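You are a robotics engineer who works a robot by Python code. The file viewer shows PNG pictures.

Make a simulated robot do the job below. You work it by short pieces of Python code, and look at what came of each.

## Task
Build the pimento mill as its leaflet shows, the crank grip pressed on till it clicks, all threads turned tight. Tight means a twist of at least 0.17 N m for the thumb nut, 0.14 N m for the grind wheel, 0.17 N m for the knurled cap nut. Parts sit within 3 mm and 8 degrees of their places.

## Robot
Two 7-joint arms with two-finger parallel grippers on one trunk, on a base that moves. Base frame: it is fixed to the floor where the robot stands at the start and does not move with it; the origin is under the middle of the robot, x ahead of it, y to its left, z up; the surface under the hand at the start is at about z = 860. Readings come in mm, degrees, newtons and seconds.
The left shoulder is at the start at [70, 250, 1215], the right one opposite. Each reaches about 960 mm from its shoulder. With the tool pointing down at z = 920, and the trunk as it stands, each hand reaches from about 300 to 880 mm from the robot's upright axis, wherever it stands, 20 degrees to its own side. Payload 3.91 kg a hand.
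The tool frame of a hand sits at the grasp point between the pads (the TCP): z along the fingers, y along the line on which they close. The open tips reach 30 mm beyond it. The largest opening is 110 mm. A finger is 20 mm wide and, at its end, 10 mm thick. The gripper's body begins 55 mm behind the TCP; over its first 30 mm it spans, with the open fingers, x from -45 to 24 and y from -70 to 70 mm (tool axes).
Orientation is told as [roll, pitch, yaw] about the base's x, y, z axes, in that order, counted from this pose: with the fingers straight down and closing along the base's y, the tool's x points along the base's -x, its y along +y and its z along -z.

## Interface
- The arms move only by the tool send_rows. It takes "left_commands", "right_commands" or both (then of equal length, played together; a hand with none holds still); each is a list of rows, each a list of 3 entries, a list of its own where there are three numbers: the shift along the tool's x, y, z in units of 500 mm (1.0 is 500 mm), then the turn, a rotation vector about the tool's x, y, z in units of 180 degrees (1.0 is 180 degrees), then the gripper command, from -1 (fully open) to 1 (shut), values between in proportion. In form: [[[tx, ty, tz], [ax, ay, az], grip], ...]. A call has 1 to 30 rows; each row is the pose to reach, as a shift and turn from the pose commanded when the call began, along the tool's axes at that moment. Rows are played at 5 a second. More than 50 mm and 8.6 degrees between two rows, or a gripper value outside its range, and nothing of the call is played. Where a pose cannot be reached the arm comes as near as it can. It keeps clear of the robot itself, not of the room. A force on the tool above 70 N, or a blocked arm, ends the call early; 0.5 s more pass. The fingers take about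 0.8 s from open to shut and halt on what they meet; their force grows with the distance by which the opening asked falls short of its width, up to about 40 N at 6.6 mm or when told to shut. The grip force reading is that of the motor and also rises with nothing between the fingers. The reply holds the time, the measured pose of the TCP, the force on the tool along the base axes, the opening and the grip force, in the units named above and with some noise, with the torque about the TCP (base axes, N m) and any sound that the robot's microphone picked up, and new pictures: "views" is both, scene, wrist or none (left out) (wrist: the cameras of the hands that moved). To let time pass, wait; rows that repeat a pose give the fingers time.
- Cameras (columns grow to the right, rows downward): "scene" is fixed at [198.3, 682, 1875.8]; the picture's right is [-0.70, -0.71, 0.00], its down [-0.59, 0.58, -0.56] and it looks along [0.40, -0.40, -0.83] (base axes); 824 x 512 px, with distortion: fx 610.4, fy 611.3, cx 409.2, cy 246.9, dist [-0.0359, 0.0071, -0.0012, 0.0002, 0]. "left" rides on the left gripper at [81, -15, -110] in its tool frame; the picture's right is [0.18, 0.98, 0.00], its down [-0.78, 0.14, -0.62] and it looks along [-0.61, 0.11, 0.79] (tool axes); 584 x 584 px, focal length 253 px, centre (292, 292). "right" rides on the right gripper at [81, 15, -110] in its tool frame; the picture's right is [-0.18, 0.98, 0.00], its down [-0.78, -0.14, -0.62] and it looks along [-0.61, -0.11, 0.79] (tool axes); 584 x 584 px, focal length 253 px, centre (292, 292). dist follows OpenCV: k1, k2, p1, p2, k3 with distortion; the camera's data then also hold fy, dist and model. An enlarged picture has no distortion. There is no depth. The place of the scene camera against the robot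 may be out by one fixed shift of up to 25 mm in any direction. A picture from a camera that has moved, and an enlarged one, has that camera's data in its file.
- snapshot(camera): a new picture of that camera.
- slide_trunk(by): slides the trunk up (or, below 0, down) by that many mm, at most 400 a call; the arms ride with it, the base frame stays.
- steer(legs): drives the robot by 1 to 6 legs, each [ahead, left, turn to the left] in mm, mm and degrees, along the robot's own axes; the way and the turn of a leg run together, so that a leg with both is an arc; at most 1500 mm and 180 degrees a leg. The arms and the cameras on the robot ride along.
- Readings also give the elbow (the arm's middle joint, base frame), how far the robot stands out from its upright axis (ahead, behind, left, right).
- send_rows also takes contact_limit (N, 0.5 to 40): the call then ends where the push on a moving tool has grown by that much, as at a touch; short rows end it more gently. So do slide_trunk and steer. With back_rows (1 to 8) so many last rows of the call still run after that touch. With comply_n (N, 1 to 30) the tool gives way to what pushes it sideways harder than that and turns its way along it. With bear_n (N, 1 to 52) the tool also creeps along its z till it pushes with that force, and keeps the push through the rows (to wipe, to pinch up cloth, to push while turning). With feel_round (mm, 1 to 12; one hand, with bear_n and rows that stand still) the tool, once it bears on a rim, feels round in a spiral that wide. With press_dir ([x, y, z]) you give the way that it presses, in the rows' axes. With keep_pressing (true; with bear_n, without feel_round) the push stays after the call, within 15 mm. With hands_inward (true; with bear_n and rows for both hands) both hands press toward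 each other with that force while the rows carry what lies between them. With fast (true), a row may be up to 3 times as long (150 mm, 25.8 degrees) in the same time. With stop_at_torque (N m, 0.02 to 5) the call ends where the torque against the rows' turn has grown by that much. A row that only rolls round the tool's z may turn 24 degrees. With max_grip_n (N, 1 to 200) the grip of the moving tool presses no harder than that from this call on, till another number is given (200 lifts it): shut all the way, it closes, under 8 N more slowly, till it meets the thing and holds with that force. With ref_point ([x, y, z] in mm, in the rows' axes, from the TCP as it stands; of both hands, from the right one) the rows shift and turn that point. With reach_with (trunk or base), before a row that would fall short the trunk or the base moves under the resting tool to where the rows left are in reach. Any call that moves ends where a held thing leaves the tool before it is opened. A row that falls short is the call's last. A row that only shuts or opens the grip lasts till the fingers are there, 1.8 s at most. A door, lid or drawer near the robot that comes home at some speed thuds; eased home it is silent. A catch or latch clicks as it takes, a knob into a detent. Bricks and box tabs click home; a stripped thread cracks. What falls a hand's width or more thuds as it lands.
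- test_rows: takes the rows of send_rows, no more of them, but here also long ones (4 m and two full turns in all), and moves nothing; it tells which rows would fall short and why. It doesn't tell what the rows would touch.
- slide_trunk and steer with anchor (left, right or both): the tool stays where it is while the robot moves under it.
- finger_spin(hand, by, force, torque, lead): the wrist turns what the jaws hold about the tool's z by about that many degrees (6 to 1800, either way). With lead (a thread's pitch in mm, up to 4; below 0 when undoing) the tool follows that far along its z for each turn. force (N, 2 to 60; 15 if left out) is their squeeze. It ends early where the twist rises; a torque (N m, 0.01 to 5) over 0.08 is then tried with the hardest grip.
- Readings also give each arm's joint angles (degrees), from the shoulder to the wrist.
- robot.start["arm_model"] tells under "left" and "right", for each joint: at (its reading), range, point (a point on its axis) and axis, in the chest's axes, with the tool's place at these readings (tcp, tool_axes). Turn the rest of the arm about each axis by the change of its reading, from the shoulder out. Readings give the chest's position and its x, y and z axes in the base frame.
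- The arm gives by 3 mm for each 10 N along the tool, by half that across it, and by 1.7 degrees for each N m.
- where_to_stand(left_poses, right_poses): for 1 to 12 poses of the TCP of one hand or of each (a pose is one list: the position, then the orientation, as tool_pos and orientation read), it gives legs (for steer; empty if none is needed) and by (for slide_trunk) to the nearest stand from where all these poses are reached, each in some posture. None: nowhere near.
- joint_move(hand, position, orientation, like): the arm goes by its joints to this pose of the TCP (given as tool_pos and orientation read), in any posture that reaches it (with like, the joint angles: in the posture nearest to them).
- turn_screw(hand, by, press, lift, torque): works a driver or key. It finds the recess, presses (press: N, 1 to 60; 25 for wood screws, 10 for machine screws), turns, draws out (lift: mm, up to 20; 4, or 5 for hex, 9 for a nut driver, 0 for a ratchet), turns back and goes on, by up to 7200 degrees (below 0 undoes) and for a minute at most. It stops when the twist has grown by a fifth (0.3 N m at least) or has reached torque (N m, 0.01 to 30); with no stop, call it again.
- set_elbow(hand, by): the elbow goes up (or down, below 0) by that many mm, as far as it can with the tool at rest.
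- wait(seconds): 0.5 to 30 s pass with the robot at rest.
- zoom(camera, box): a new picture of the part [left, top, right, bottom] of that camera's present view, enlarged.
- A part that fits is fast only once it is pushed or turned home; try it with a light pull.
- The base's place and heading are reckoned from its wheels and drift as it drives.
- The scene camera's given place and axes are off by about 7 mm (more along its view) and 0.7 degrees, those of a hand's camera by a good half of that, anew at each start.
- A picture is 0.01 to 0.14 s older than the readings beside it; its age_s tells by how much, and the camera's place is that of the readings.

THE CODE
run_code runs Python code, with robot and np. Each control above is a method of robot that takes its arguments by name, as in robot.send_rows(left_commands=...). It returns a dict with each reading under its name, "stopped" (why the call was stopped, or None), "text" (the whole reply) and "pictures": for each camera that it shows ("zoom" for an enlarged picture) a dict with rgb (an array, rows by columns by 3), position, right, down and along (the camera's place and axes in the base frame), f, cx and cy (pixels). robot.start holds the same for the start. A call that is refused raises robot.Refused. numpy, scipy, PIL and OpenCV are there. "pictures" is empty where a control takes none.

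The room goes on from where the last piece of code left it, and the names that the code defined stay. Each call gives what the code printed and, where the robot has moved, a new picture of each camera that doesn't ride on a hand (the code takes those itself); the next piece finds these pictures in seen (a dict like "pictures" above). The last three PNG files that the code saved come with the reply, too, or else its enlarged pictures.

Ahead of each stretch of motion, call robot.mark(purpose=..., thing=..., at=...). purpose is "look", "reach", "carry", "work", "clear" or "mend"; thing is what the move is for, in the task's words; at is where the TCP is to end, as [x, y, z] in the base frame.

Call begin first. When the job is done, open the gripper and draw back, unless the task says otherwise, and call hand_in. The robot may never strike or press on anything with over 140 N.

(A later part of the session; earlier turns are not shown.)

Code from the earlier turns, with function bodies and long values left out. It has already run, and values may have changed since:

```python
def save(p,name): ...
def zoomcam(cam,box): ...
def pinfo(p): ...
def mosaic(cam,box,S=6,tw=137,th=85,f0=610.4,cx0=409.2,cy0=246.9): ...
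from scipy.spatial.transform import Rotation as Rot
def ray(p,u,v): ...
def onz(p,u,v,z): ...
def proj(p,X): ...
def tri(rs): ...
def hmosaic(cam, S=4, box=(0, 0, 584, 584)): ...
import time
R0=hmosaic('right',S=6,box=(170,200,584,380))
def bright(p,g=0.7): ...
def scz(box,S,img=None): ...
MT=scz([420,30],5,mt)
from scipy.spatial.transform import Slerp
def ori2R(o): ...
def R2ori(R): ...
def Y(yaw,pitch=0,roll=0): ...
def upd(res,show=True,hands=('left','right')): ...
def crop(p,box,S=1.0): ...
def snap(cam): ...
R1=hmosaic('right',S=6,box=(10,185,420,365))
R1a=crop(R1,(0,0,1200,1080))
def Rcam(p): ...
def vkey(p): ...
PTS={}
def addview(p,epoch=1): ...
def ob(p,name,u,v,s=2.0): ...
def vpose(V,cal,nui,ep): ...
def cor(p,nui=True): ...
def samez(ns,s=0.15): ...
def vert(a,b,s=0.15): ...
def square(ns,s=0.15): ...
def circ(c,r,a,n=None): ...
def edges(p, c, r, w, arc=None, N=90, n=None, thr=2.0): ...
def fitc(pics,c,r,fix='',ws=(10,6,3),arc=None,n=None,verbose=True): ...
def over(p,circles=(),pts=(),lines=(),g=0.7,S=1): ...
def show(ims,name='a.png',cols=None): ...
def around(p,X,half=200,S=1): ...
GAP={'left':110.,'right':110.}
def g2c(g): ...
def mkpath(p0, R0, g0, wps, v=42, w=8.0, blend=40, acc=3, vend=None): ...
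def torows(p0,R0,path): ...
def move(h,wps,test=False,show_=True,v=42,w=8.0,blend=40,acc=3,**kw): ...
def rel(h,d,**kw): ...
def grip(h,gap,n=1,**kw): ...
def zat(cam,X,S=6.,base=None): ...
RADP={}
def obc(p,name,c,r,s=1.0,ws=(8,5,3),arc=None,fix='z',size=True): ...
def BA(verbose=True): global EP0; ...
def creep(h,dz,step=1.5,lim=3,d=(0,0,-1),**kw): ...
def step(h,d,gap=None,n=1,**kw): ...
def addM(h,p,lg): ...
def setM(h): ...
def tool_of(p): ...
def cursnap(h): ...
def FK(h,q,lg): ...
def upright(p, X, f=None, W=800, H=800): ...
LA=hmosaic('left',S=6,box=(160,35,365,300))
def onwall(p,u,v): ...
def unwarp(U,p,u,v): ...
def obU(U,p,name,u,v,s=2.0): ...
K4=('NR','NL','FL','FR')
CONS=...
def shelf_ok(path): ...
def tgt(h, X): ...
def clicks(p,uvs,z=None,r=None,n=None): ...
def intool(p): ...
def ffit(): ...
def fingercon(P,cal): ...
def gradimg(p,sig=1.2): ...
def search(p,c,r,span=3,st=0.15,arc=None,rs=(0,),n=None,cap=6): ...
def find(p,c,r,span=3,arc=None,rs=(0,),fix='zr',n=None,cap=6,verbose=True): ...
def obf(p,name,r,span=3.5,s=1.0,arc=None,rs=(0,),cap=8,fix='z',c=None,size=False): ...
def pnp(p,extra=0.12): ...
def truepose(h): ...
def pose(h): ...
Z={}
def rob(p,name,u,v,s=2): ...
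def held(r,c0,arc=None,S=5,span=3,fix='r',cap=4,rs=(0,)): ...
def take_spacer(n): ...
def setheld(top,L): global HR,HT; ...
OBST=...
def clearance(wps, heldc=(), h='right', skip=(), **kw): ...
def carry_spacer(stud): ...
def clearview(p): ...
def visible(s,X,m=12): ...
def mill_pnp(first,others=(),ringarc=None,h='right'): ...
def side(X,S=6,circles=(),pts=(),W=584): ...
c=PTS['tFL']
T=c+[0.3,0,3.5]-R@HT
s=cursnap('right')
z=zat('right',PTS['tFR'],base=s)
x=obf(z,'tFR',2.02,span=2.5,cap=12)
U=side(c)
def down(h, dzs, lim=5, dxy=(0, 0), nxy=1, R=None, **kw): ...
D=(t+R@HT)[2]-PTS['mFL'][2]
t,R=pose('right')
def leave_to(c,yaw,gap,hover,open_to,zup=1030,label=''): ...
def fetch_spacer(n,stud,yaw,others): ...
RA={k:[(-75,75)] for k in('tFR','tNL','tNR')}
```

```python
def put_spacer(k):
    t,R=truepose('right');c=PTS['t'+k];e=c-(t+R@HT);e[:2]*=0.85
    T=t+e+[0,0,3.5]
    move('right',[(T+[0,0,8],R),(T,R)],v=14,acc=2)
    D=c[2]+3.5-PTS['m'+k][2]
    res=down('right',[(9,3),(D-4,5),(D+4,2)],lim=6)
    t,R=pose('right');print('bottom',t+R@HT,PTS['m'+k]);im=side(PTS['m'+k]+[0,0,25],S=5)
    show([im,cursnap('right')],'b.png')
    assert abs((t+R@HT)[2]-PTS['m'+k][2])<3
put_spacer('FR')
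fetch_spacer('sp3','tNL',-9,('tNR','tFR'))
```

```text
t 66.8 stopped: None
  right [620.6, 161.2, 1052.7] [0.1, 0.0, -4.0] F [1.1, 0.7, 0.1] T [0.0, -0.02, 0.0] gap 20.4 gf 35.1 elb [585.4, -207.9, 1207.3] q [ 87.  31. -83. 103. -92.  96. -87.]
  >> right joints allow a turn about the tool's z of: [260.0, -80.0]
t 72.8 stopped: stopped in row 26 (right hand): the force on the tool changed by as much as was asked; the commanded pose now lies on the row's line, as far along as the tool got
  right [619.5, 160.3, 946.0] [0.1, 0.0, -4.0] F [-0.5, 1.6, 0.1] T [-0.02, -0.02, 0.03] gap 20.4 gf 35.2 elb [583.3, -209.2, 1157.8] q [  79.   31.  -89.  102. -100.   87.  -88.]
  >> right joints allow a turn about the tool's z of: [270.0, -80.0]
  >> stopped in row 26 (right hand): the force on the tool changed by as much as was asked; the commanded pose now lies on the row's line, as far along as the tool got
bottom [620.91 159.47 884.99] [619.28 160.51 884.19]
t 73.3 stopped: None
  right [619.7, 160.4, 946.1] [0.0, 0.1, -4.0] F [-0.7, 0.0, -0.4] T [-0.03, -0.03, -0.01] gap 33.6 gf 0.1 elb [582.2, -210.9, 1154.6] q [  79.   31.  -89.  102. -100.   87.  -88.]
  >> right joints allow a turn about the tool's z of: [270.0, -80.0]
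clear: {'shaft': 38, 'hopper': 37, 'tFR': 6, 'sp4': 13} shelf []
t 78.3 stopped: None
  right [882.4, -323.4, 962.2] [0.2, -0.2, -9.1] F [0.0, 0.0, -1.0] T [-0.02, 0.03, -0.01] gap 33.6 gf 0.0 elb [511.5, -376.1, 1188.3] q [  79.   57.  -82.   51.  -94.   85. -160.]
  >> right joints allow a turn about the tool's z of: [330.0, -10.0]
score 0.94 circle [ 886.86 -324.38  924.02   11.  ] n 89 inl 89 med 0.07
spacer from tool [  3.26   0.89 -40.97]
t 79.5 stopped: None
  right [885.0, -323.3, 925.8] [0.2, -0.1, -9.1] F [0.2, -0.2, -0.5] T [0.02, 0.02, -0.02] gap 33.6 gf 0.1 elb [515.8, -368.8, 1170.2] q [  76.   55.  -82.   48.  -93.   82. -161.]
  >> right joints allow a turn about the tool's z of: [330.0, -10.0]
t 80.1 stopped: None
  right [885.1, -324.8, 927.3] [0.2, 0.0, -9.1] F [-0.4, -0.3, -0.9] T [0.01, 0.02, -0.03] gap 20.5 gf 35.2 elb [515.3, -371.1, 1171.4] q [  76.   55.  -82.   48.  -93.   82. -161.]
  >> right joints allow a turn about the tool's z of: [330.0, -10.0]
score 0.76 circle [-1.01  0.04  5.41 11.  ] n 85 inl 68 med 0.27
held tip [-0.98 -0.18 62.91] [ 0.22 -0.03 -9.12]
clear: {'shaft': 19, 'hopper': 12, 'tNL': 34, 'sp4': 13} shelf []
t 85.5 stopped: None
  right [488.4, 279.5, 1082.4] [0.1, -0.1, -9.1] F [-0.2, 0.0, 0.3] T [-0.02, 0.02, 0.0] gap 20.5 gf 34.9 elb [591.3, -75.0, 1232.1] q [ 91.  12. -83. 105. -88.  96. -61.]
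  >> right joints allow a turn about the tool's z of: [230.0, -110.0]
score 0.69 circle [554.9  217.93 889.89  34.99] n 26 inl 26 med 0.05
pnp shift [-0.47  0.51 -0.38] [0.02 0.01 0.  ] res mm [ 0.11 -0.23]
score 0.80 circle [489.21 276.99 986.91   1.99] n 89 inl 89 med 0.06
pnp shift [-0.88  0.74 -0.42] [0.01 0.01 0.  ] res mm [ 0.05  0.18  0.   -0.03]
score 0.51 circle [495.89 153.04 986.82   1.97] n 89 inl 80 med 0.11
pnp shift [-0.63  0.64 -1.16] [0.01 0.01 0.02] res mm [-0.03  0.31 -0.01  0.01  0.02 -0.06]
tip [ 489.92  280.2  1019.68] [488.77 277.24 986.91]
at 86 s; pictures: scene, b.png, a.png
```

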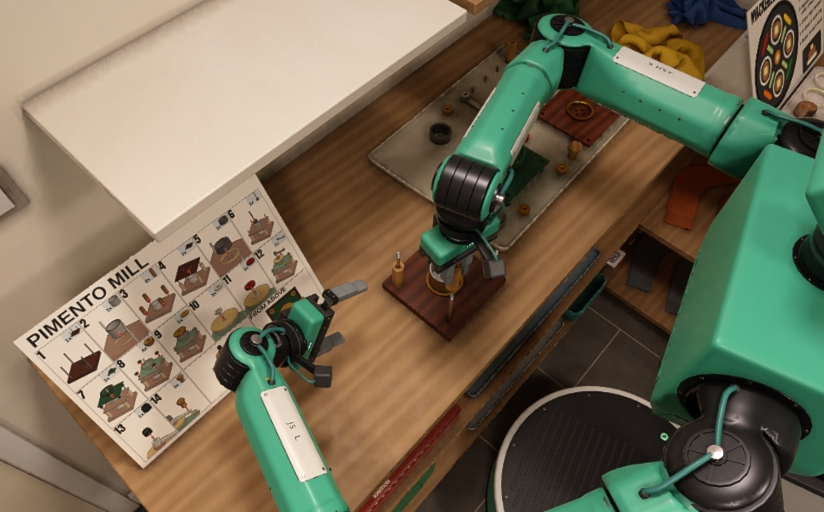

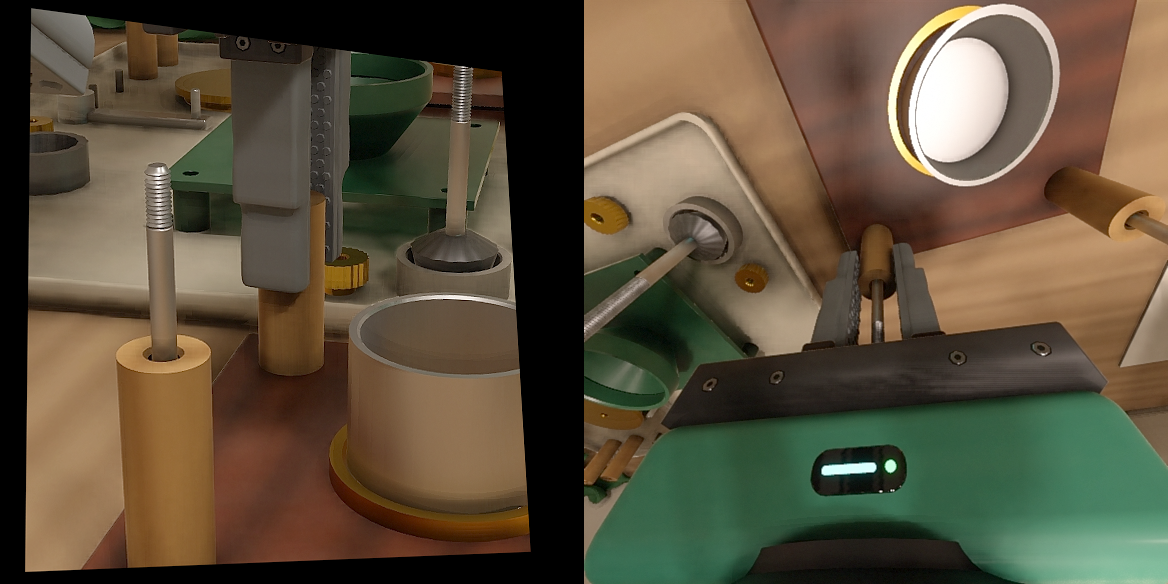

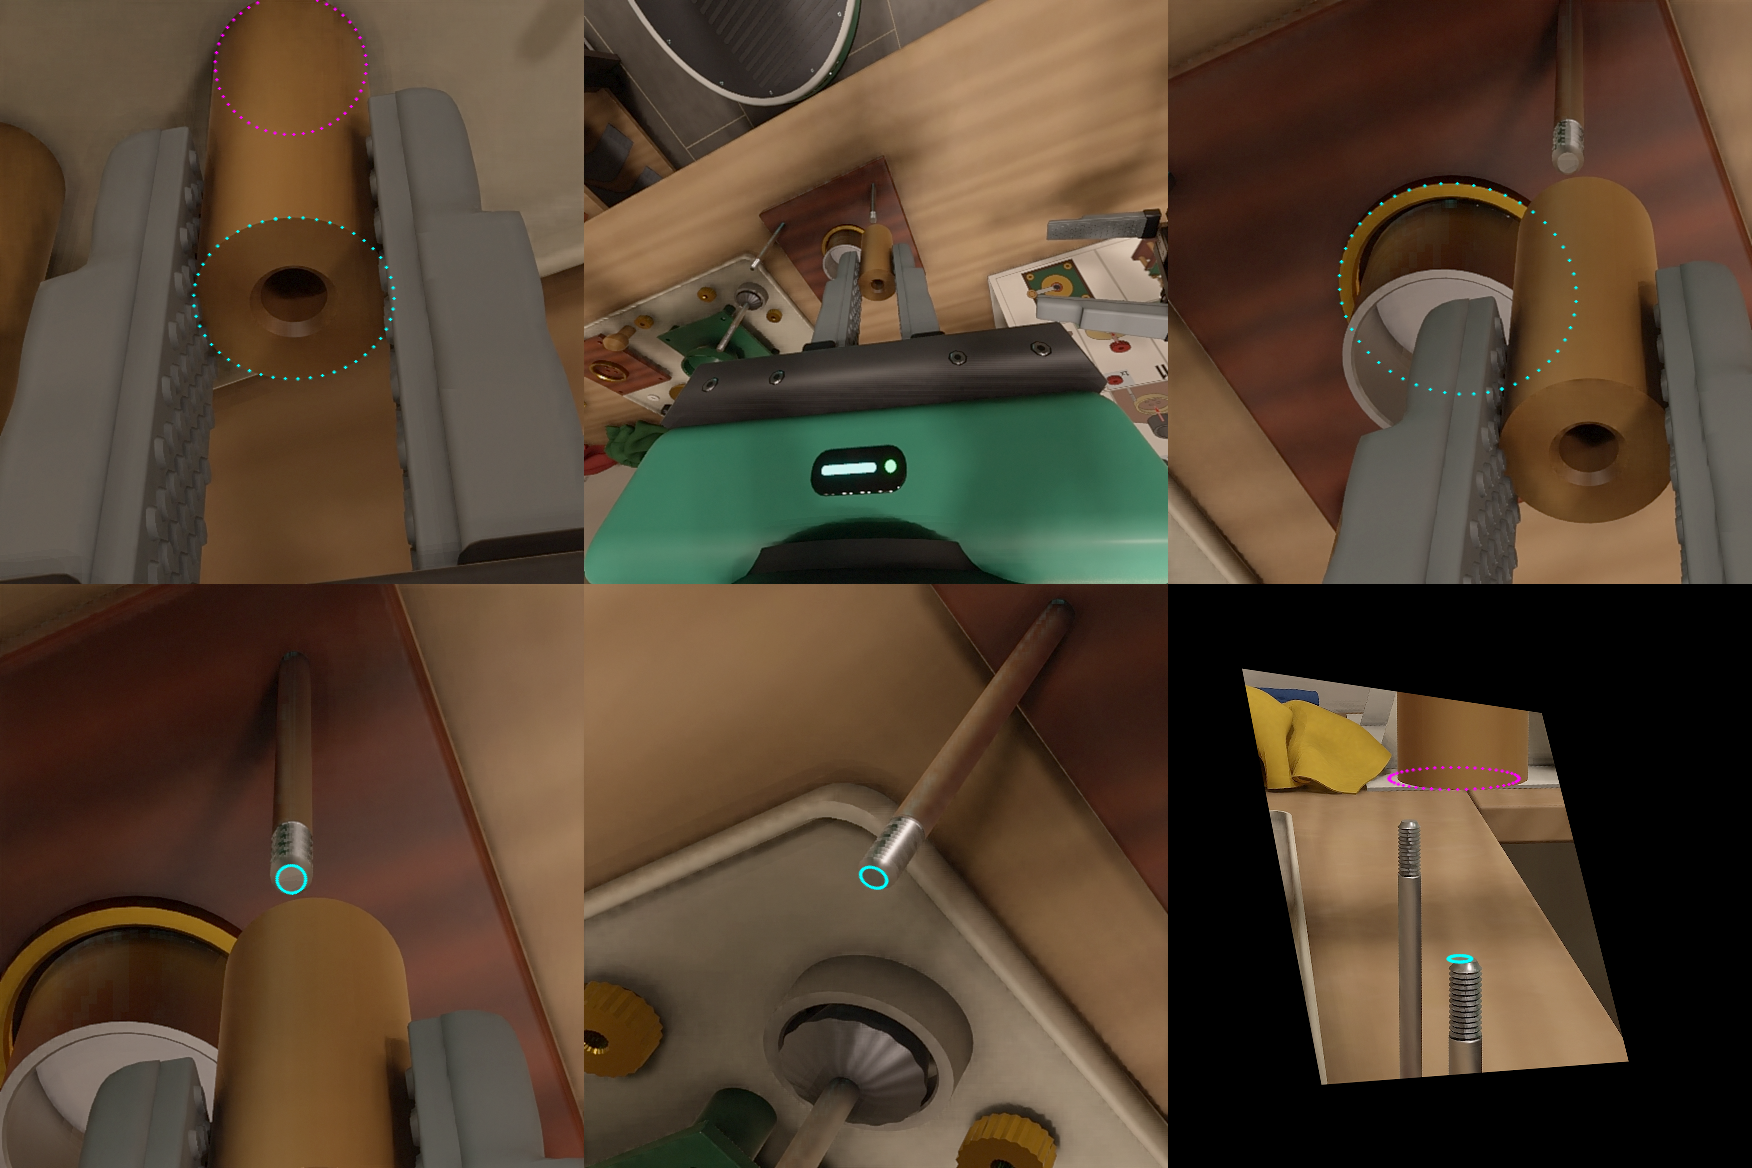

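```python
put_spacer('NL')
fetch_spacer('sp4','tNR',-15,('tNL',))
```

```text
t 86.6 stopped: None
  right [487.0, 276.2, 1052.7] [0.1, -0.1, -9.1] F [-0.1, -0.8, 0.8] T [-0.01, -0.02, 0.0] gap 20.5 gf 34.2 elb [592.3, -76.5, 1213.8] q [ 88.  12. -85. 106. -91.  95. -60.]
  >> right joints allow a turn about the tool's z of: [230.0, -110.0]
t 92.4 stopped: stopped in row 26 (right hand): the force on the tool changed by as much as was asked; the commanded pose now lies on the row's line, as far along as the tool got
  right [487.2, 278.3, 943.8] [0.1, -0.1, -9.1] F [0.7, 0.3, -0.4] T [0.02, 0.0, -0.01] gap 20.5 gf 34.1 elb [584.7, -80.8, 1156.9] q [  80.   12.  -93.  104. -101.   88.  -62.]
  >> right joints allow a turn about the tool's z of: [240.0, -110.0]
  >> stopped in row 26 (right hand): the force on the tool changed by as much as was asked; the commanded pose now lies on the row's line, as far along as the tool got
bottom [488.77 277.47 883.76] [488.74 277.24 884.13]
t 93.0 stopped: None
  right [487.2, 277.9, 943.9] [0.1, -0.1, -9.1] F [0.1, 0.3, 0.3] T [0.0, 0.04, -0.01] gap 34.3 gf 0.1 elb [586.3, -79.3, 1156.5] q [  80.   12.  -93.  104. -101.   88.  -62.]
  >> right joints allow a turn about the tool's z of: [240.0, -110.0]
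clear: {'shaft': 22, 'hopper': 37, 'tNR': 32, 'tNL': 7, 'tFR': 26} shelf []
t 98.9 stopped: None
  right [888.0, -374.8, 963.6] [0.0, 0.1, -15.3] F [0.0, -0.7, 0.9] T [-0.02, -0.01, 0.02] gap 34.3 gf 0.0 elb [513.1, -376.7, 1187.7] q [  82.   57.  -86.   43.  -91.   85. -162.]
  >> right joints allow a turn about the tool's z of: [330.0, -10.0]
score 0.88 circle [ 889.96 -373.02  924.26   11.  ] n 88 inl 86 med 0.11
spacer from tool [  2.24   0.84 -41.97]
t 100.1 stopped: None
  right [890.5, -373.7, 927.7] [0.1, 0.2, -15.2] F [0.3, 0.3, -0.6] T [0.0, 0.01, 0.0] gap 34.3 gf 0.1 elb [524.7, -364.6, 1174.1] q [  78.   55.  -85.   39.  -90.   82. -164.]
  >> right joints allow a turn about the tool's z of: [330.0, 0.0]
t 100.7 stopped: None
  right [890.1, -373.6, 928.0] [0.0, 0.3, -15.1] F [0.1, 0.0, 0.7] T [-0.01, -0.01, -0.03] gap 20.2 gf 32.1 elb [524.7, -364.6, 1174.1] q [  78.   55.  -86.   40.  -90.   82. -163.]
  >> right joints allow a turn about the tool's z of: [330.0, 0.0]
score 0.79 circle [ 0.92  0.09  5.99 11.  ] n 86 inl 70 med 0.44
held tip [ 0.62  0.06 63.49] [  0.03   0.3  -15.14]
clear: {'shaft': 18, 'hopper': 11, 'tNR': 34} shelf []
t 106.0 stopped: None
  right [495.5, 154.3, 1078.3] [0.1, 0.1, -15.2] F [0.6, -0.4, -0.8] T [-0.04, 0.01, 0.0] gap 20.2 gf 40.2 elb [589.5, -201.0, 1231.4] q [ 91.  30. -83. 121. -85.  96. -56.]
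  >> right joints allow a turn about the tool's z of: [230.0, -110.0]
score 1.00 circle [555.06 218.37 889.89  34.92] n 37 inl 37 med 0.08
pnp shift [-0.68  0.38 -0.28] [ 0.02  0.   -0.  ] res mm [ 0.01 -0.2 ]
score 0.41 circle [494.12 154.58 986.82   1.81] n 83 inl 67 med 0.81
pnp shift [ 0.5  -0.39  0.68] [ 0.02  0.01 -0.02] res mm [ 0.21 -1.89 -0.02  0.1 ]
score 0.99 circle [490.64 276.81 986.91   2.  ] n 89 inl 89 med 0.07
pnp shift [-0.65  0.09  1.22] [-0.    0.06 -0.27] res mm [ 0.1  -0.59  0.11  1.01 -0.1  -0.36]
tip [ 494.95  154.62 1018.4 ] [495.74 153.6  986.82]
at 106 s; pictures: scene, b.png, a.png
```

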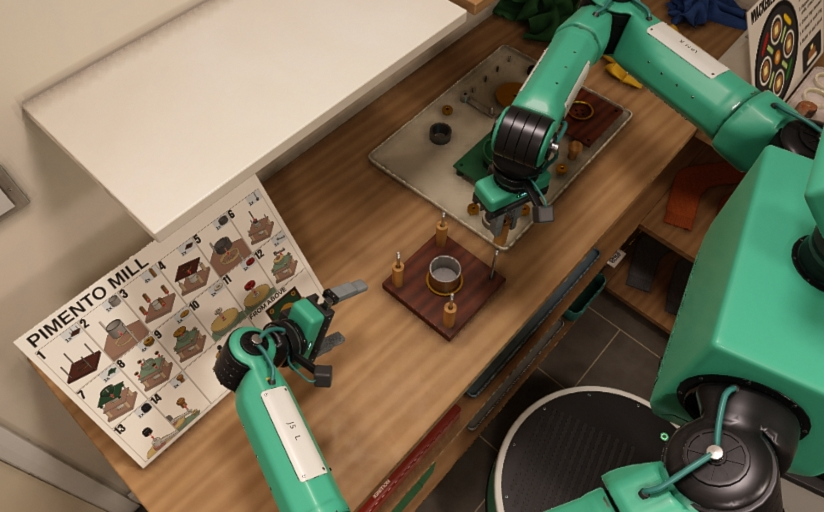

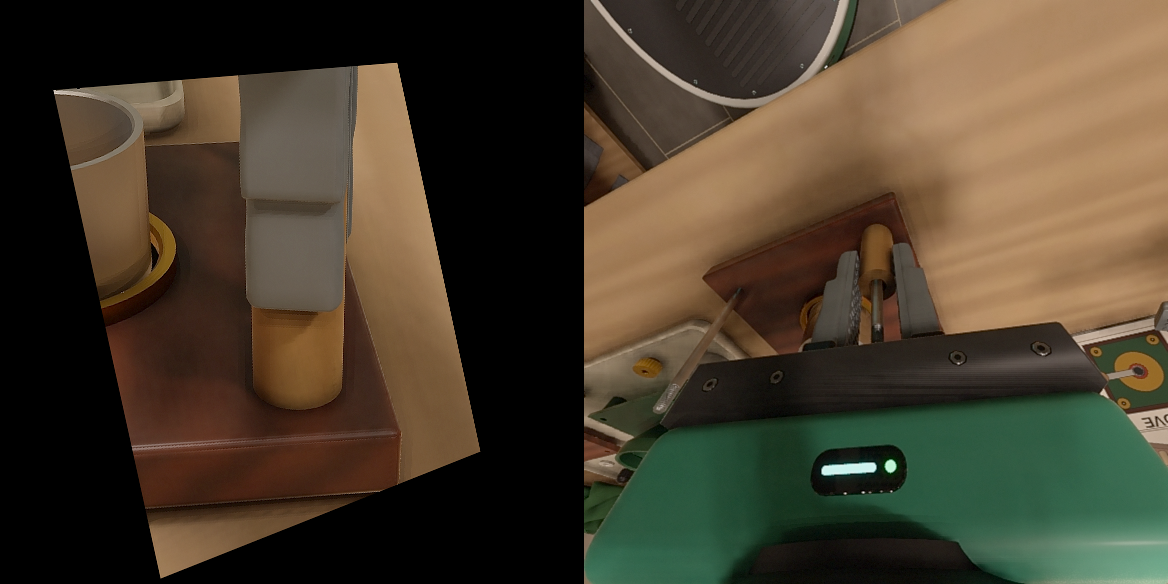

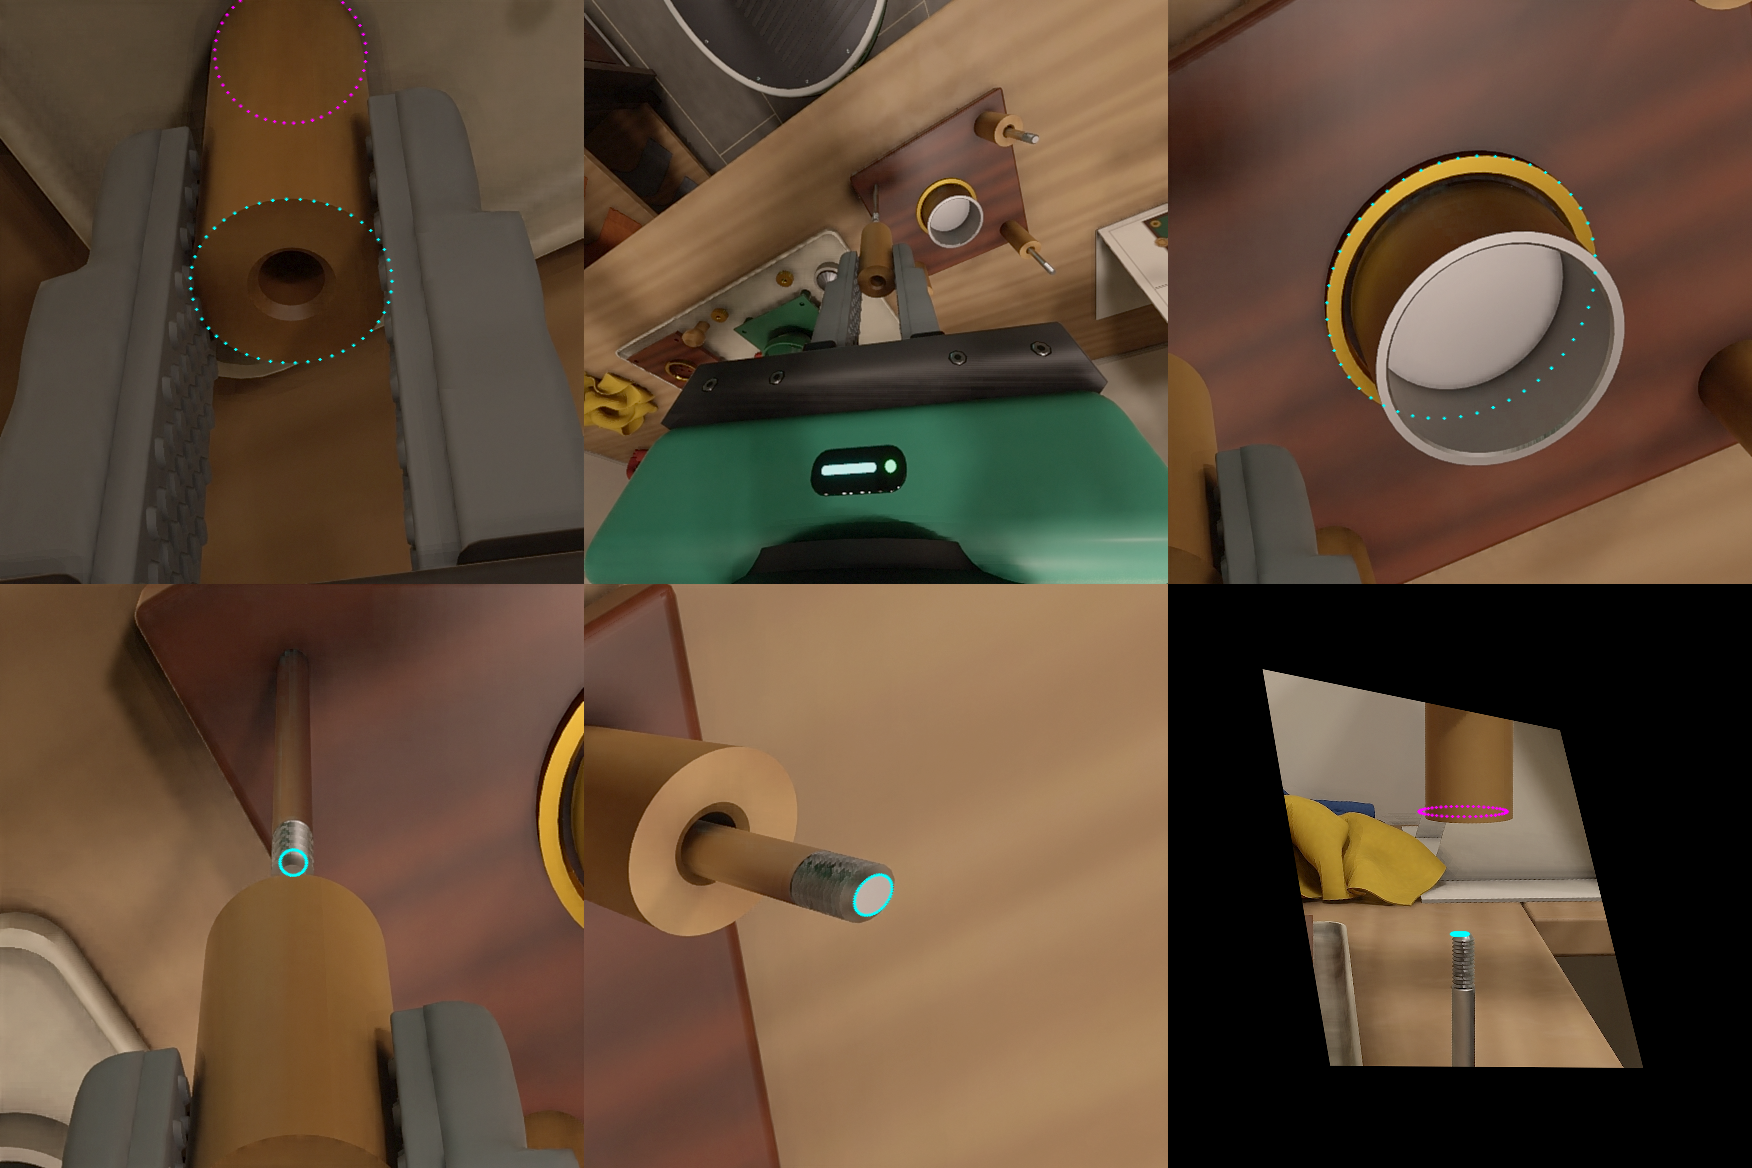

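```python
ims=mill_pnp('tNL',('tFL',),ringarc=[(-75,75)]);t,R=truepose('right');print('tip',t+R@HT,PTS['tNR'])
assert np.linalg.norm((t+R@HT-PTS['tNR'])[:2])<4
put_spacer('NR')
```

```text
score 1.00 circle [555.06 218.37 889.89  34.92] n 37 inl 37 med 0.08
pnp shift [-0.68  0.38 -0.27] [ 0.02  0.   -0.  ] res mm [ 0.01 -0.2 ]
score 0.99 circle [489.17 277.15 986.91   1.99] n 89 inl 89 med 0.06
pnp shift [-1.11  0.42 -0.16] [ 0.01  0.01 -0.01] res mm [ 0.06  0.14 -0.01 -0.02]
score 0.91 circle [612.57 284.2  986.86   1.98] n 89 inl 89 med 0.06
pnp shift [-1.01  0.55 -0.45] [ 0.01  0.   -0.01] res mm [-0.02  0.22  0.01 -0.01 -0.01 -0.03]
tip [ 494.53  155.1  1016.71] [495.74 153.6  986.82]
t 107.2 stopped: None
  right [497.1, 152.8, 1052.5] [0.0, 0.1, -15.3] F [-0.1, 0.3, -0.5] T [0.01, 0.03, 0.01] gap 20.2 gf 39.5 elb [590.6, -206.3, 1214.1] q [ 89.  30. -85. 122. -89.  94. -57.]
  >> right joints allow a turn about the tool's z of: [230.0, -110.0]
t 113.1 stopped: stopped in row 26 (right hand): the force on the tool changed by as much as was asked; the commanded pose now lies on the row's line, as far along as the tool got
  right [496.9, 154.3, 945.7] [0.2, 0.0, -15.3] F [-0.3, 0.0, 0.0] T [-0.02, 0.0, 0.02] gap 20.2 gf 39.1 elb [582.8, -207.4, 1160.6] q [  80.   30.  -93.  120. -102.   87.  -57.]
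  >> right joints allow a turn about the tool's z of: [240.0, -110.0]
  >> stopped in row 26 (right hand): the force on the tool changed by as much as was asked; the commanded pose now lies on the row's line, as far along as the tool got
bottom [496.58 154.06 885.08] [495.67 153.59 884.19]
at 113 s; pictures: scene, b.png
```

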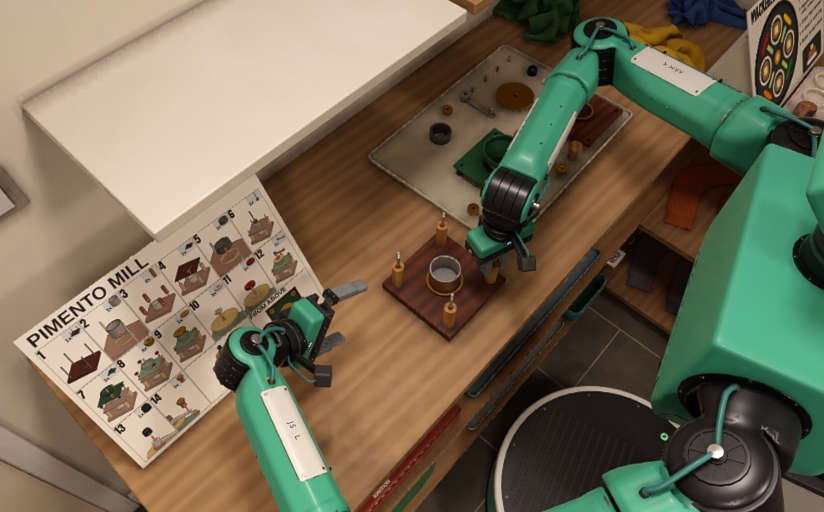

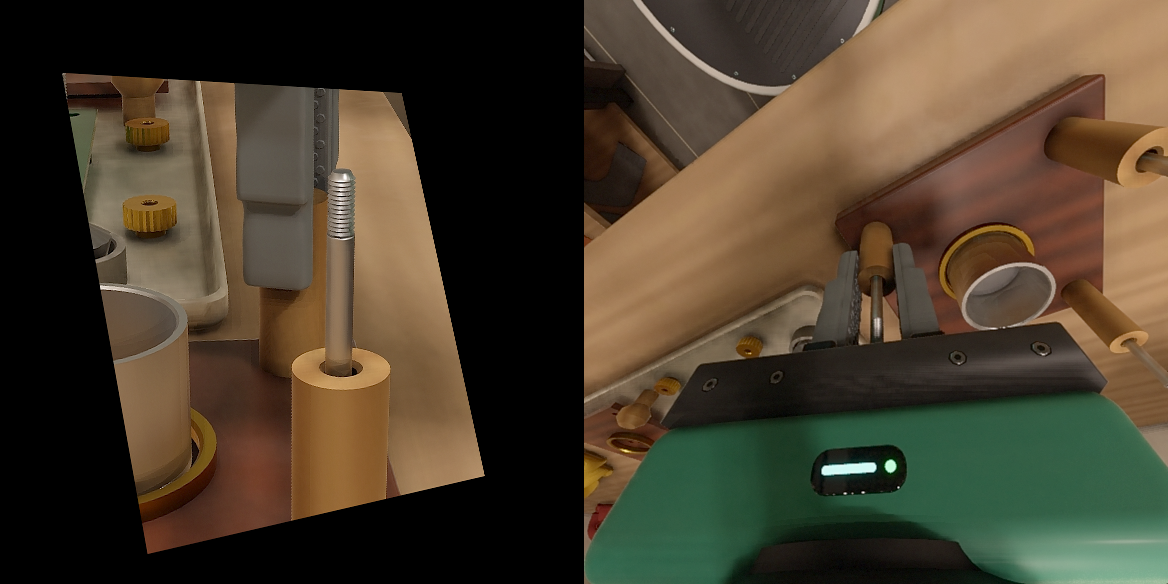

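```python
DK=np.mean([PTS[k] for k in('pA','pB','pC','pD')],0);e=PTS['pC']-PTS['pB']+PTS['pD']-PTS['pA'];dyaw=np.degrees(np.arctan2(e[1],e[0]));print(DK,dyaw)
ps=[around(cor(p),DK,190) for p in(R0,R1,MT)]
xs=[find(p,DK+[0,0,6.5],28,span=3,rs=np.arange(-2,3.1,.5),fix='z') for p in ps]
xd=fitc(ps,DK+[0,0,6.5],xs[1][3],ws=(5,3));show([over(p,[xd]) for p in ps],'b.png')
robot.mark(purpose='clear',thing='the last spacer',at=[496,154,1032]);grip('right',34)
p0,R0_=pose('right')
robot.mark(purpose='reach',thing='the deck board, by its ring (leaflet step 4)',at=[round(DK[0]),round(DK[1]),915])
wps=[([p0[0],p0[1],1036],R0_,34),([520,0,1030],Y(-8),55),([DK[0],DK[1],985],Y(dyaw),72),([DK[0],DK[1],958],)]
assert clearance(wps,blend=30)>5
move('right',wps,blend=30);rH=cursnap('right');save(bright(rH),'a.png')
```

```text
[ 647.58 -336.97  884.19] 4.431480232173433
score 0.94 circle [ 648.14 -336.92  890.69   26.17] n 89 inl 88 med 0.14
score 0.94 circle [ 647.89 -337.29  890.69   26.16] n 89 inl 85 med 0.16
score 0.98 circle [ 647.37 -337.43  890.69   26.14] n 89 inl 86 med 0.11
circle [ 647.16 -336.32  891.74   26.1 ] n 267 inl 254 med 0.24
t 114.0 stopped: None
  right [496.4, 153.8, 945.3] [0.1, 0.0, -15.3] F [-0.2, 0.7, 0.5] T [0.04, 0.0, -0.02] gap 34.1 gf 0.0 elb [582.3, -207.6, 1161.9] q [  80.   30.  -94.  120. -102.   87.  -57.]
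  >> right joints allow a turn about the tool's z of: [240.0, -110.0]
clear: {'tNR': 8} shelf []
t 119.0 stopped: None
  right [649.0, -337.7, 956.6] [0.0, 0.0, 4.2] F [-0.8, 0.5, 0.2] T [0.02, 0.0, -0.04] gap 71.7 gf 0.1 elb [323.5, -510.7, 1219.7] q [  73.   91.  -85.  105.  -93.   78. -153.]
  >> right joints allow a turn about the tool's z of: [320.0, -20.0]
at 119 s; pictures: scene, b.png, a.png
```

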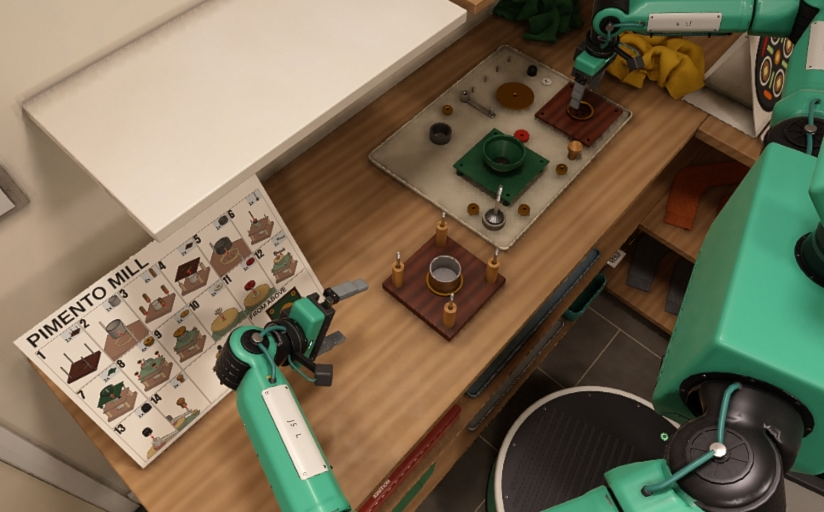

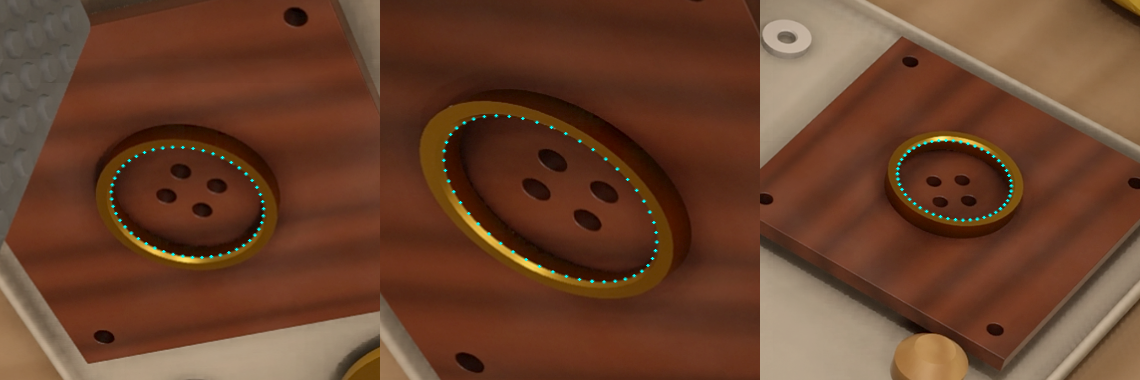

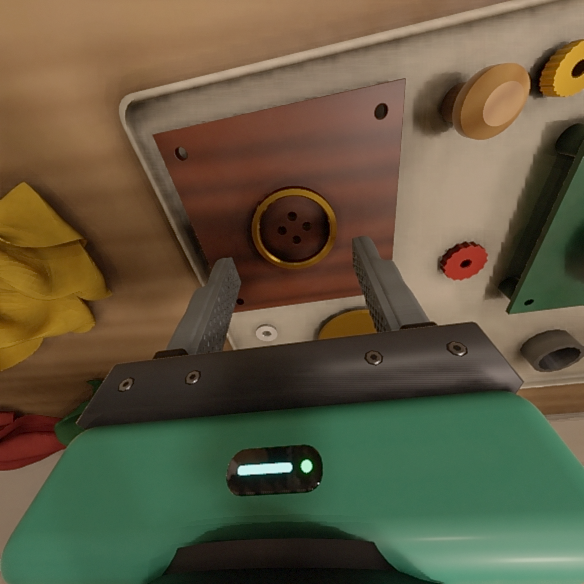

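```python
PTS['dring']=DK+[0,0,7.5]
z=zat('right',PTS['dring'],base=rH,S=5);x=obf(z,'dring',31,span=4,rs=np.arange(-1.5,1.6,.5),size=True);ims=[over(cor(z),[x])]
for p in(R0,R1,MT): obf(p,'dring',x[3],span=2,size=True)
for n in('pA','pB','pD'):
    z=zat('right',PTS[n],base=rH);x=obf(z,n,4.2,span=4,rs=np.arange(-.6,.7,.2),cap=5);ims.append(over(cor(z),[x]))
z=zat('right',PTS['red'],base=rH);Z['red']=z;ims.append(over(cor(z),[[*PTS['red'],16]],[PTS['red']]))
z=zat('right',[575,-240,895],base=rH,S=5);Z['grip']=z;ims.append(bright(z)['rgb'])
show(ims)
CONS.append(lambda P,c:(P['dring'][:2]-np.mean([P[k][:2] for k in('pA','pB','pC','pD')],0))/0.15)
```

```text
score 0.85 circle [ 648.82 -337.07  891.69   31.17] n 89 inl 89 med 0.11
score 0.77 circle [ 648.46 -337.09  891.69   31.05] n 89 inl 89 med 0.08
score 0.85 circle [ 648.04 -337.52  891.69   31.08] n 89 inl 89 med 0.09
score 0.90 circle [ 647.54 -337.69  891.69   31.03] n 89 inl 89 med 0.07
score 0.91 circle [ 591.2  -403.8   884.19    3.91] n 89 inl 85 med 0.3
score 1.00 circle [ 581.84 -279.67  884.18    4.18] n 89 inl 87 med 0.25
score 0.99 circle [ 715.21 -394.29  884.19    3.85] n 89 inl 82 med 0.35
at 119 s; pictures: a.png
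```

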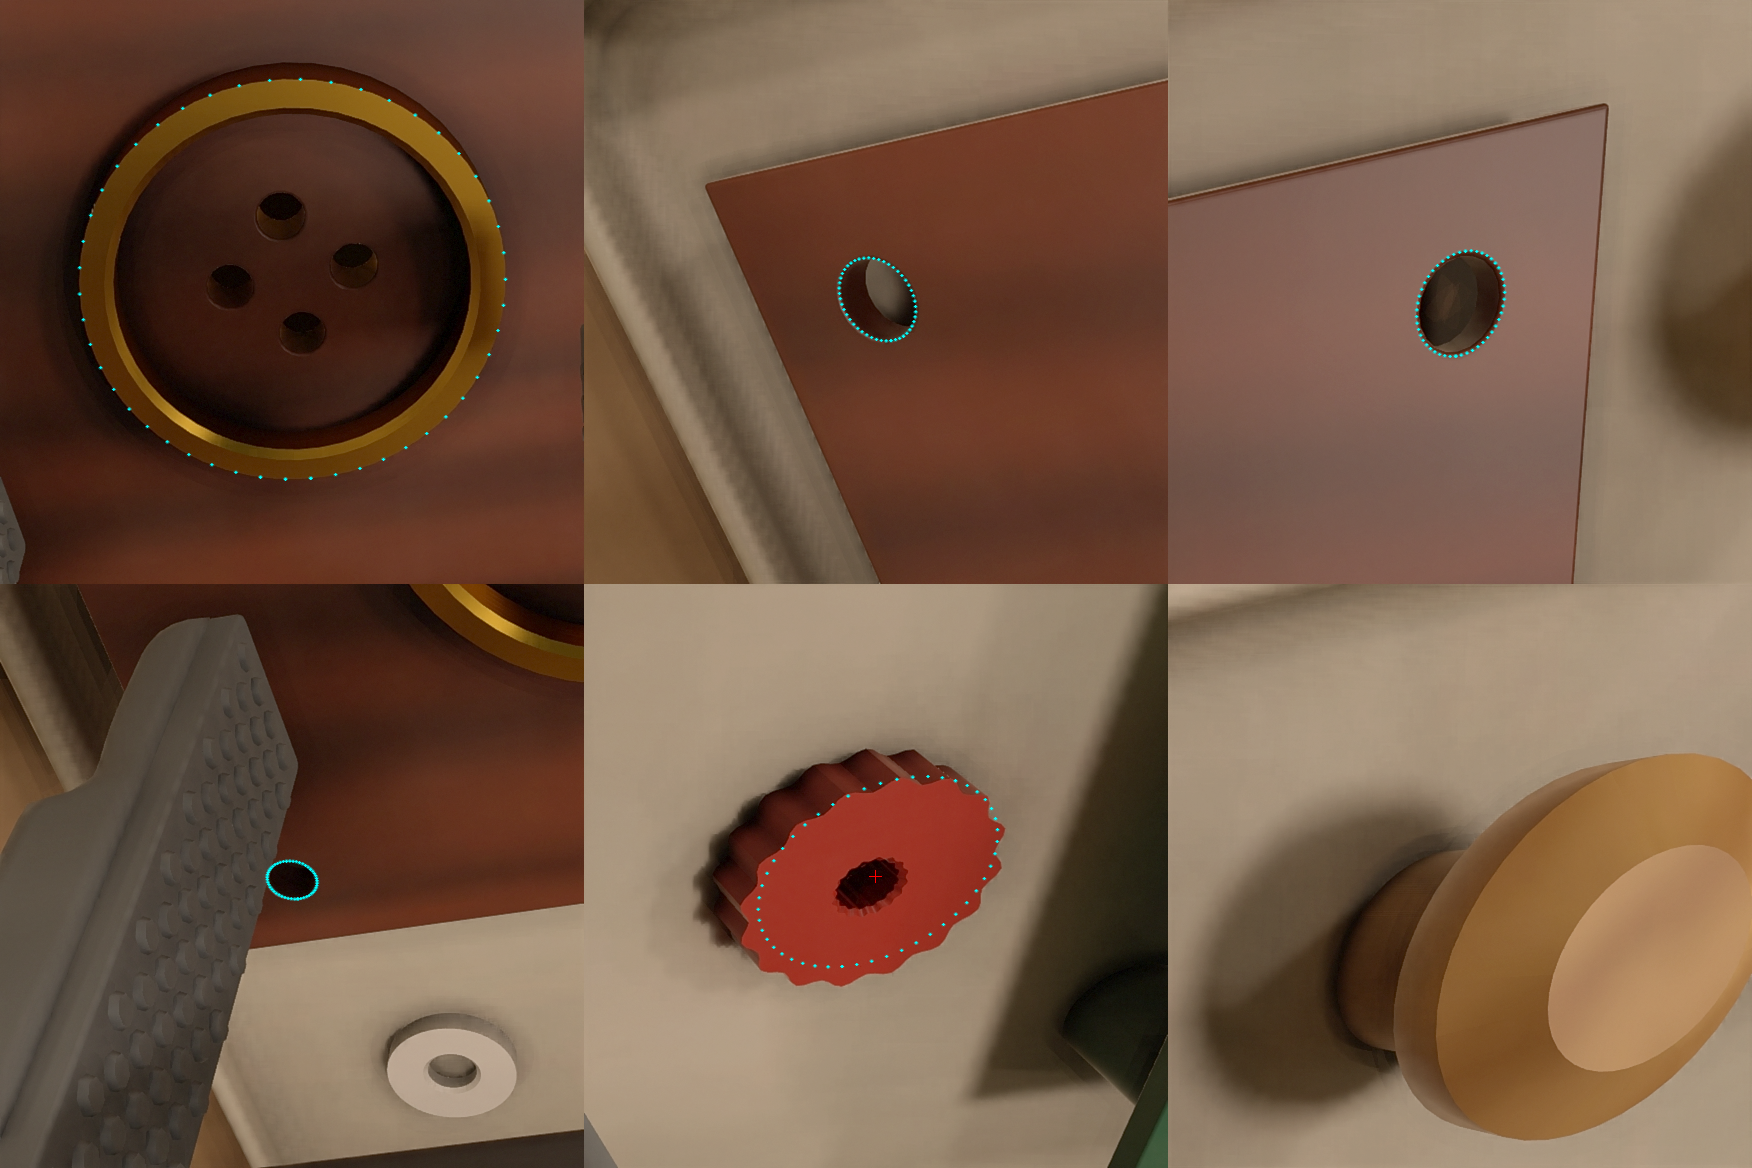

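```python
rob(Z['red'],'red',288,302);RADP['dring']=(31,0.1)
t0=time.time();sd=BA();print(time.time()-t0)
for n in('dring','pA','pB','pD','red','ringB','tNR','tNL','tFR','tFL'): print(n,PTS[n])
c=PTS['dring'];e=PTS['pC']-PTS['pB']+PTS['pD']-PTS['pA'];dyaw=np.degrees(np.arctan2(e[1],e[0]));print(dyaw,pose('right')[0])
move('right',[([c[0],c[1],PTS['pA'][2]+35],Y(dyaw),71)],v=16)
down('right',[(8,2)],lim=2.5)
grip('right',50)
def deck_in_tool(rr=31,hz=7.3,hr=3.85,z0=22.7,S=3.5):
    xr,q=held(rr,[0,0,z0],S=S,span=3,cap=6);ims=[over(q,[xr])];H={}
    for n,(sx,sy) in dict(NR=(1,-1),NL=(1,1)).items():
        x,q=held(hr,xr[:3]+[62*sx,62*sy,hz],S=6,span=3,fix='z',cap=5);H[n]=x[:3];ims.append(over(q,[x]))
    print('ring',xr,'holes',H,'pitch',np.linalg.norm(H['NR']-H['NL']));return xr,H,ims
xr,H,ims=deck_in_tool();show(ims)
```

```text
left [ 0.46  1.15 -1.76  0.02  0.37  0.19] +- [0.24 0.22 0.26 0.07 0.07 0.06]
right [-1.06 -1.7   3.41  0.14  0.06 -0.15] +- [0.24 0.22 0.25 0.07 0.08 0.06]
scene [ -0.38   5.05 -12.4   -0.46   0.53  -0.55] +- [2.42 2.44 2.38 0.13 0.13 0.11]
rms 0.39 size rms 0.23 nui rms [0.72 0.68 0.42 0.02 0.03 0.03]
4.074155569076538
dring [ 647.83 -336.88  892.66]
pA [ 590.71 -403.53  884.56]
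pB [ 581.19 -279.76  884.56]
pD [ 714.47 -393.99  884.53]
red [ 699.35 -190.89  875.5 ]
ringB [554.37 218.35 890.08]
tNR [496.07 153.03 987.15]
tNL [489.08 276.81 987.22]
tFR [619.79 159.91 987.16]
tFL [612.86 283.75 987.21]
4.407105145261522 [ 650.01 -338.28  958.6 ]
t 120.5 stopped: None
  right [645.8, -336.0, 916.0] [-0.2, -0.2, 4.3] F [0.0, -1.0, -0.3] T [0.0, -0.02, -0.04] gap 71.7 gf 0.1 elb [330.5, -511.7, 1217.6] q [  70.   90.  -87.  105.  -95.   73. -152.]
  >> right joints allow a turn about the tool's z of: [320.0, -20.0]
t 122.0 stopped: stopped in row 4 (right hand): the force on the tool changed by as much as was asked; the commanded pose now lies on the row's line, as far along as the tool got
  right [646.4, -335.6, 911.5] [-0.1, -0.2, 4.3] F [-0.4, 0.5, 1.4] T [0.06, -0.01, -0.02] gap 71.8 gf 0.2 elb [335.7, -507.6, 1217.0] q [  69.   89.  -88.  104.  -95.   72. -152.]
  >> right joints allow a turn about the tool's z of: [320.0, -20.0]
  >> stopped in row 4 (right hand): the force on the tool changed by as much as was asked; the commanded pose now lies on the row's line, as far along as the tool got
t 122.5 stopped: None
  right [646.3, -335.8, 911.6] [-0.1, -0.1, 4.3] F [0.5, 0.2, 0.3] T [0.11, 0.01, 0.0] gap 61.5 gf 39.8 elb [335.7, -507.6, 1217.0] q [  69.   89.  -88.  104.  -95.   72. -152.]
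  >> right joints allow a turn about the tool's z of: [320.0, -20.0]
score 0.90 circle [-0.63 -0.04 22.44 31.  ] n 89 inl 86 med 0.15
score 0.83 circle [ 61.54 -61.85  29.74   3.91] n 89 inl 85 med 0.44
score 0.94 circle [61.72 61.84 29.74  3.9 ] n 89 inl 71 med 0.53
ring [-0.63 -0.04 22.44 31.  ] holes {'NR': array([ 61.54, -61.85,  29.74]), 'NL': array([61.72, 61.84, 29.74])} pitch 123.68369924702819
at 123 s; pictures: scene, a.png
```

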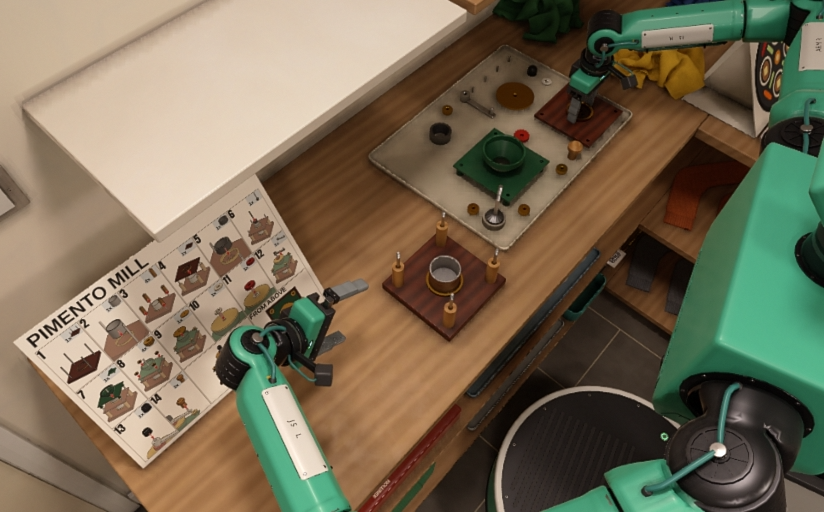

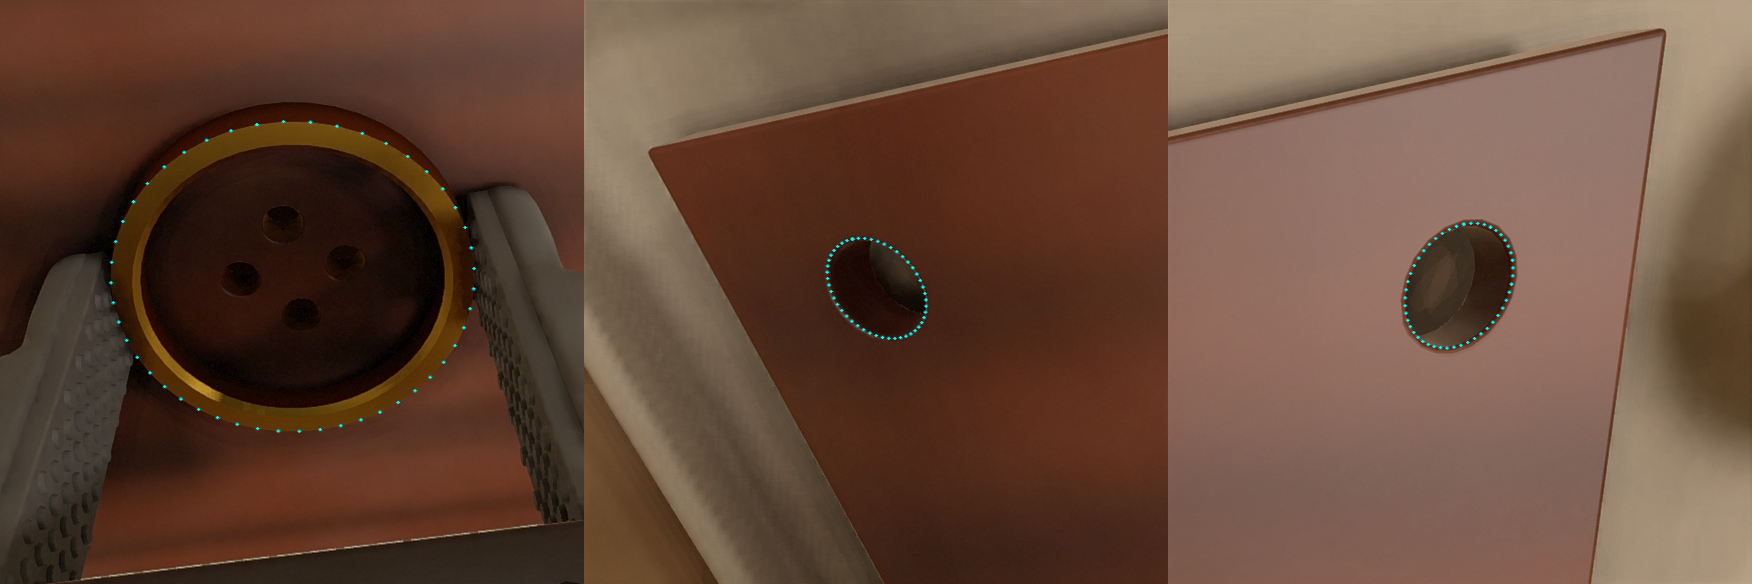

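```python
def mill():
    c=np.mean([PTS['t'+k] for k in K4],0);e=PTS['tFR']-PTS['tNR']+PTS['tFL']-PTS['tNL'];return c,np.degrees(np.arctan2(e[1],e[0]))
MC,myaw=mill();print(MC,myaw)
p0,R0_=pose('right');print(p0,R2ori(R0_))
DT=np.array([-0.55,0,38.4])
Rp=Rot.from_euler('z',myaw-R2ori(R0_)[2]+0.08,degrees=True).as_matrix()@R0_
T=MC+[0,0,22]-Rp@DT
robot.mark(purpose='carry',thing='the deck board, onto the studs and spacers',at=[554,218,980])
wps=[(p0+[0,0,75],R0_),([600,-190,1058],Rp),(T+[0,0,14],),(T,)]
hc=[(DT+[sx*50,sy*50,0],34) for sx in(-1,0,1) for sy in(-1,0,1)]
assert clearance(wps,hc,blend=40)>8
move('right',wps,v=36)
rI=cursnap('right');xr,H,ims=deck_in_tool(hz=8)
show([rI,side(MC+[0,0,0],S=2.5)]+ims[:1])
```

```text
[554.45 218.38 987.18] 3.1966179576888836
[ 646.54 -335.07  914.41] [-0.07 -0.11  4.22]
clear: {'shaft': 40, 'grip': 0, 'tNR': 22, 'tNL': 22, 'tFL': 22, 'tFR': 22} shelf []
Traceback (most recent call last):
  File "code57", line 12, in <module>
    assert clearance(wps,hc,blend=40)>8
           ^^^^^^^^^^^^^^^^^^^^^^^^^^^^
AssertionError
at 123 s; pictures: none, as the robot has not moved
```

```python
ob(R1a,'gtop',566,226,3);ob(R0,'gtop',623,537,3);ob(MT,'gtop',779,572,3);ob(Z['grip'],'gtop',486,374,4)
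print(tri([ray(cor(p),u,v) for p,u,v in((R1a,566,226),(R0,623,537),(MT,779,572),(Z['grip'],486,374))]))
G=tri([ray(cor(p),u,v) for p,u,v in((R1a,566,226),(R0,623,537),(MT,779,572),(Z['grip'],486,374))])[0];PTS['gtop']=G
ps=[around(cor(p),G-[0,0,15],130,2) for p in(R0,R1,MT,LA)]
show([over(p,[[*G,9],[*(G-[0,0,6]),16.5],[*(G-[0,0,12]),16.5],[*G[:2],867,10]]) for p in ps])
u=np.array([-np.sin(np.radians(dyaw)),np.cos(np.radians(dyaw))]);print('gap to deck edge',(G[:2]-PTS['dring'][:2])@u-74-16.5)
```

```text
(array([ 582.75, -226.55,  908.62]), [1.14, 0.64, 1.63, 0.51])
gap to deck edge 24.500097966884184
at 123 s; pictures: a.png
```

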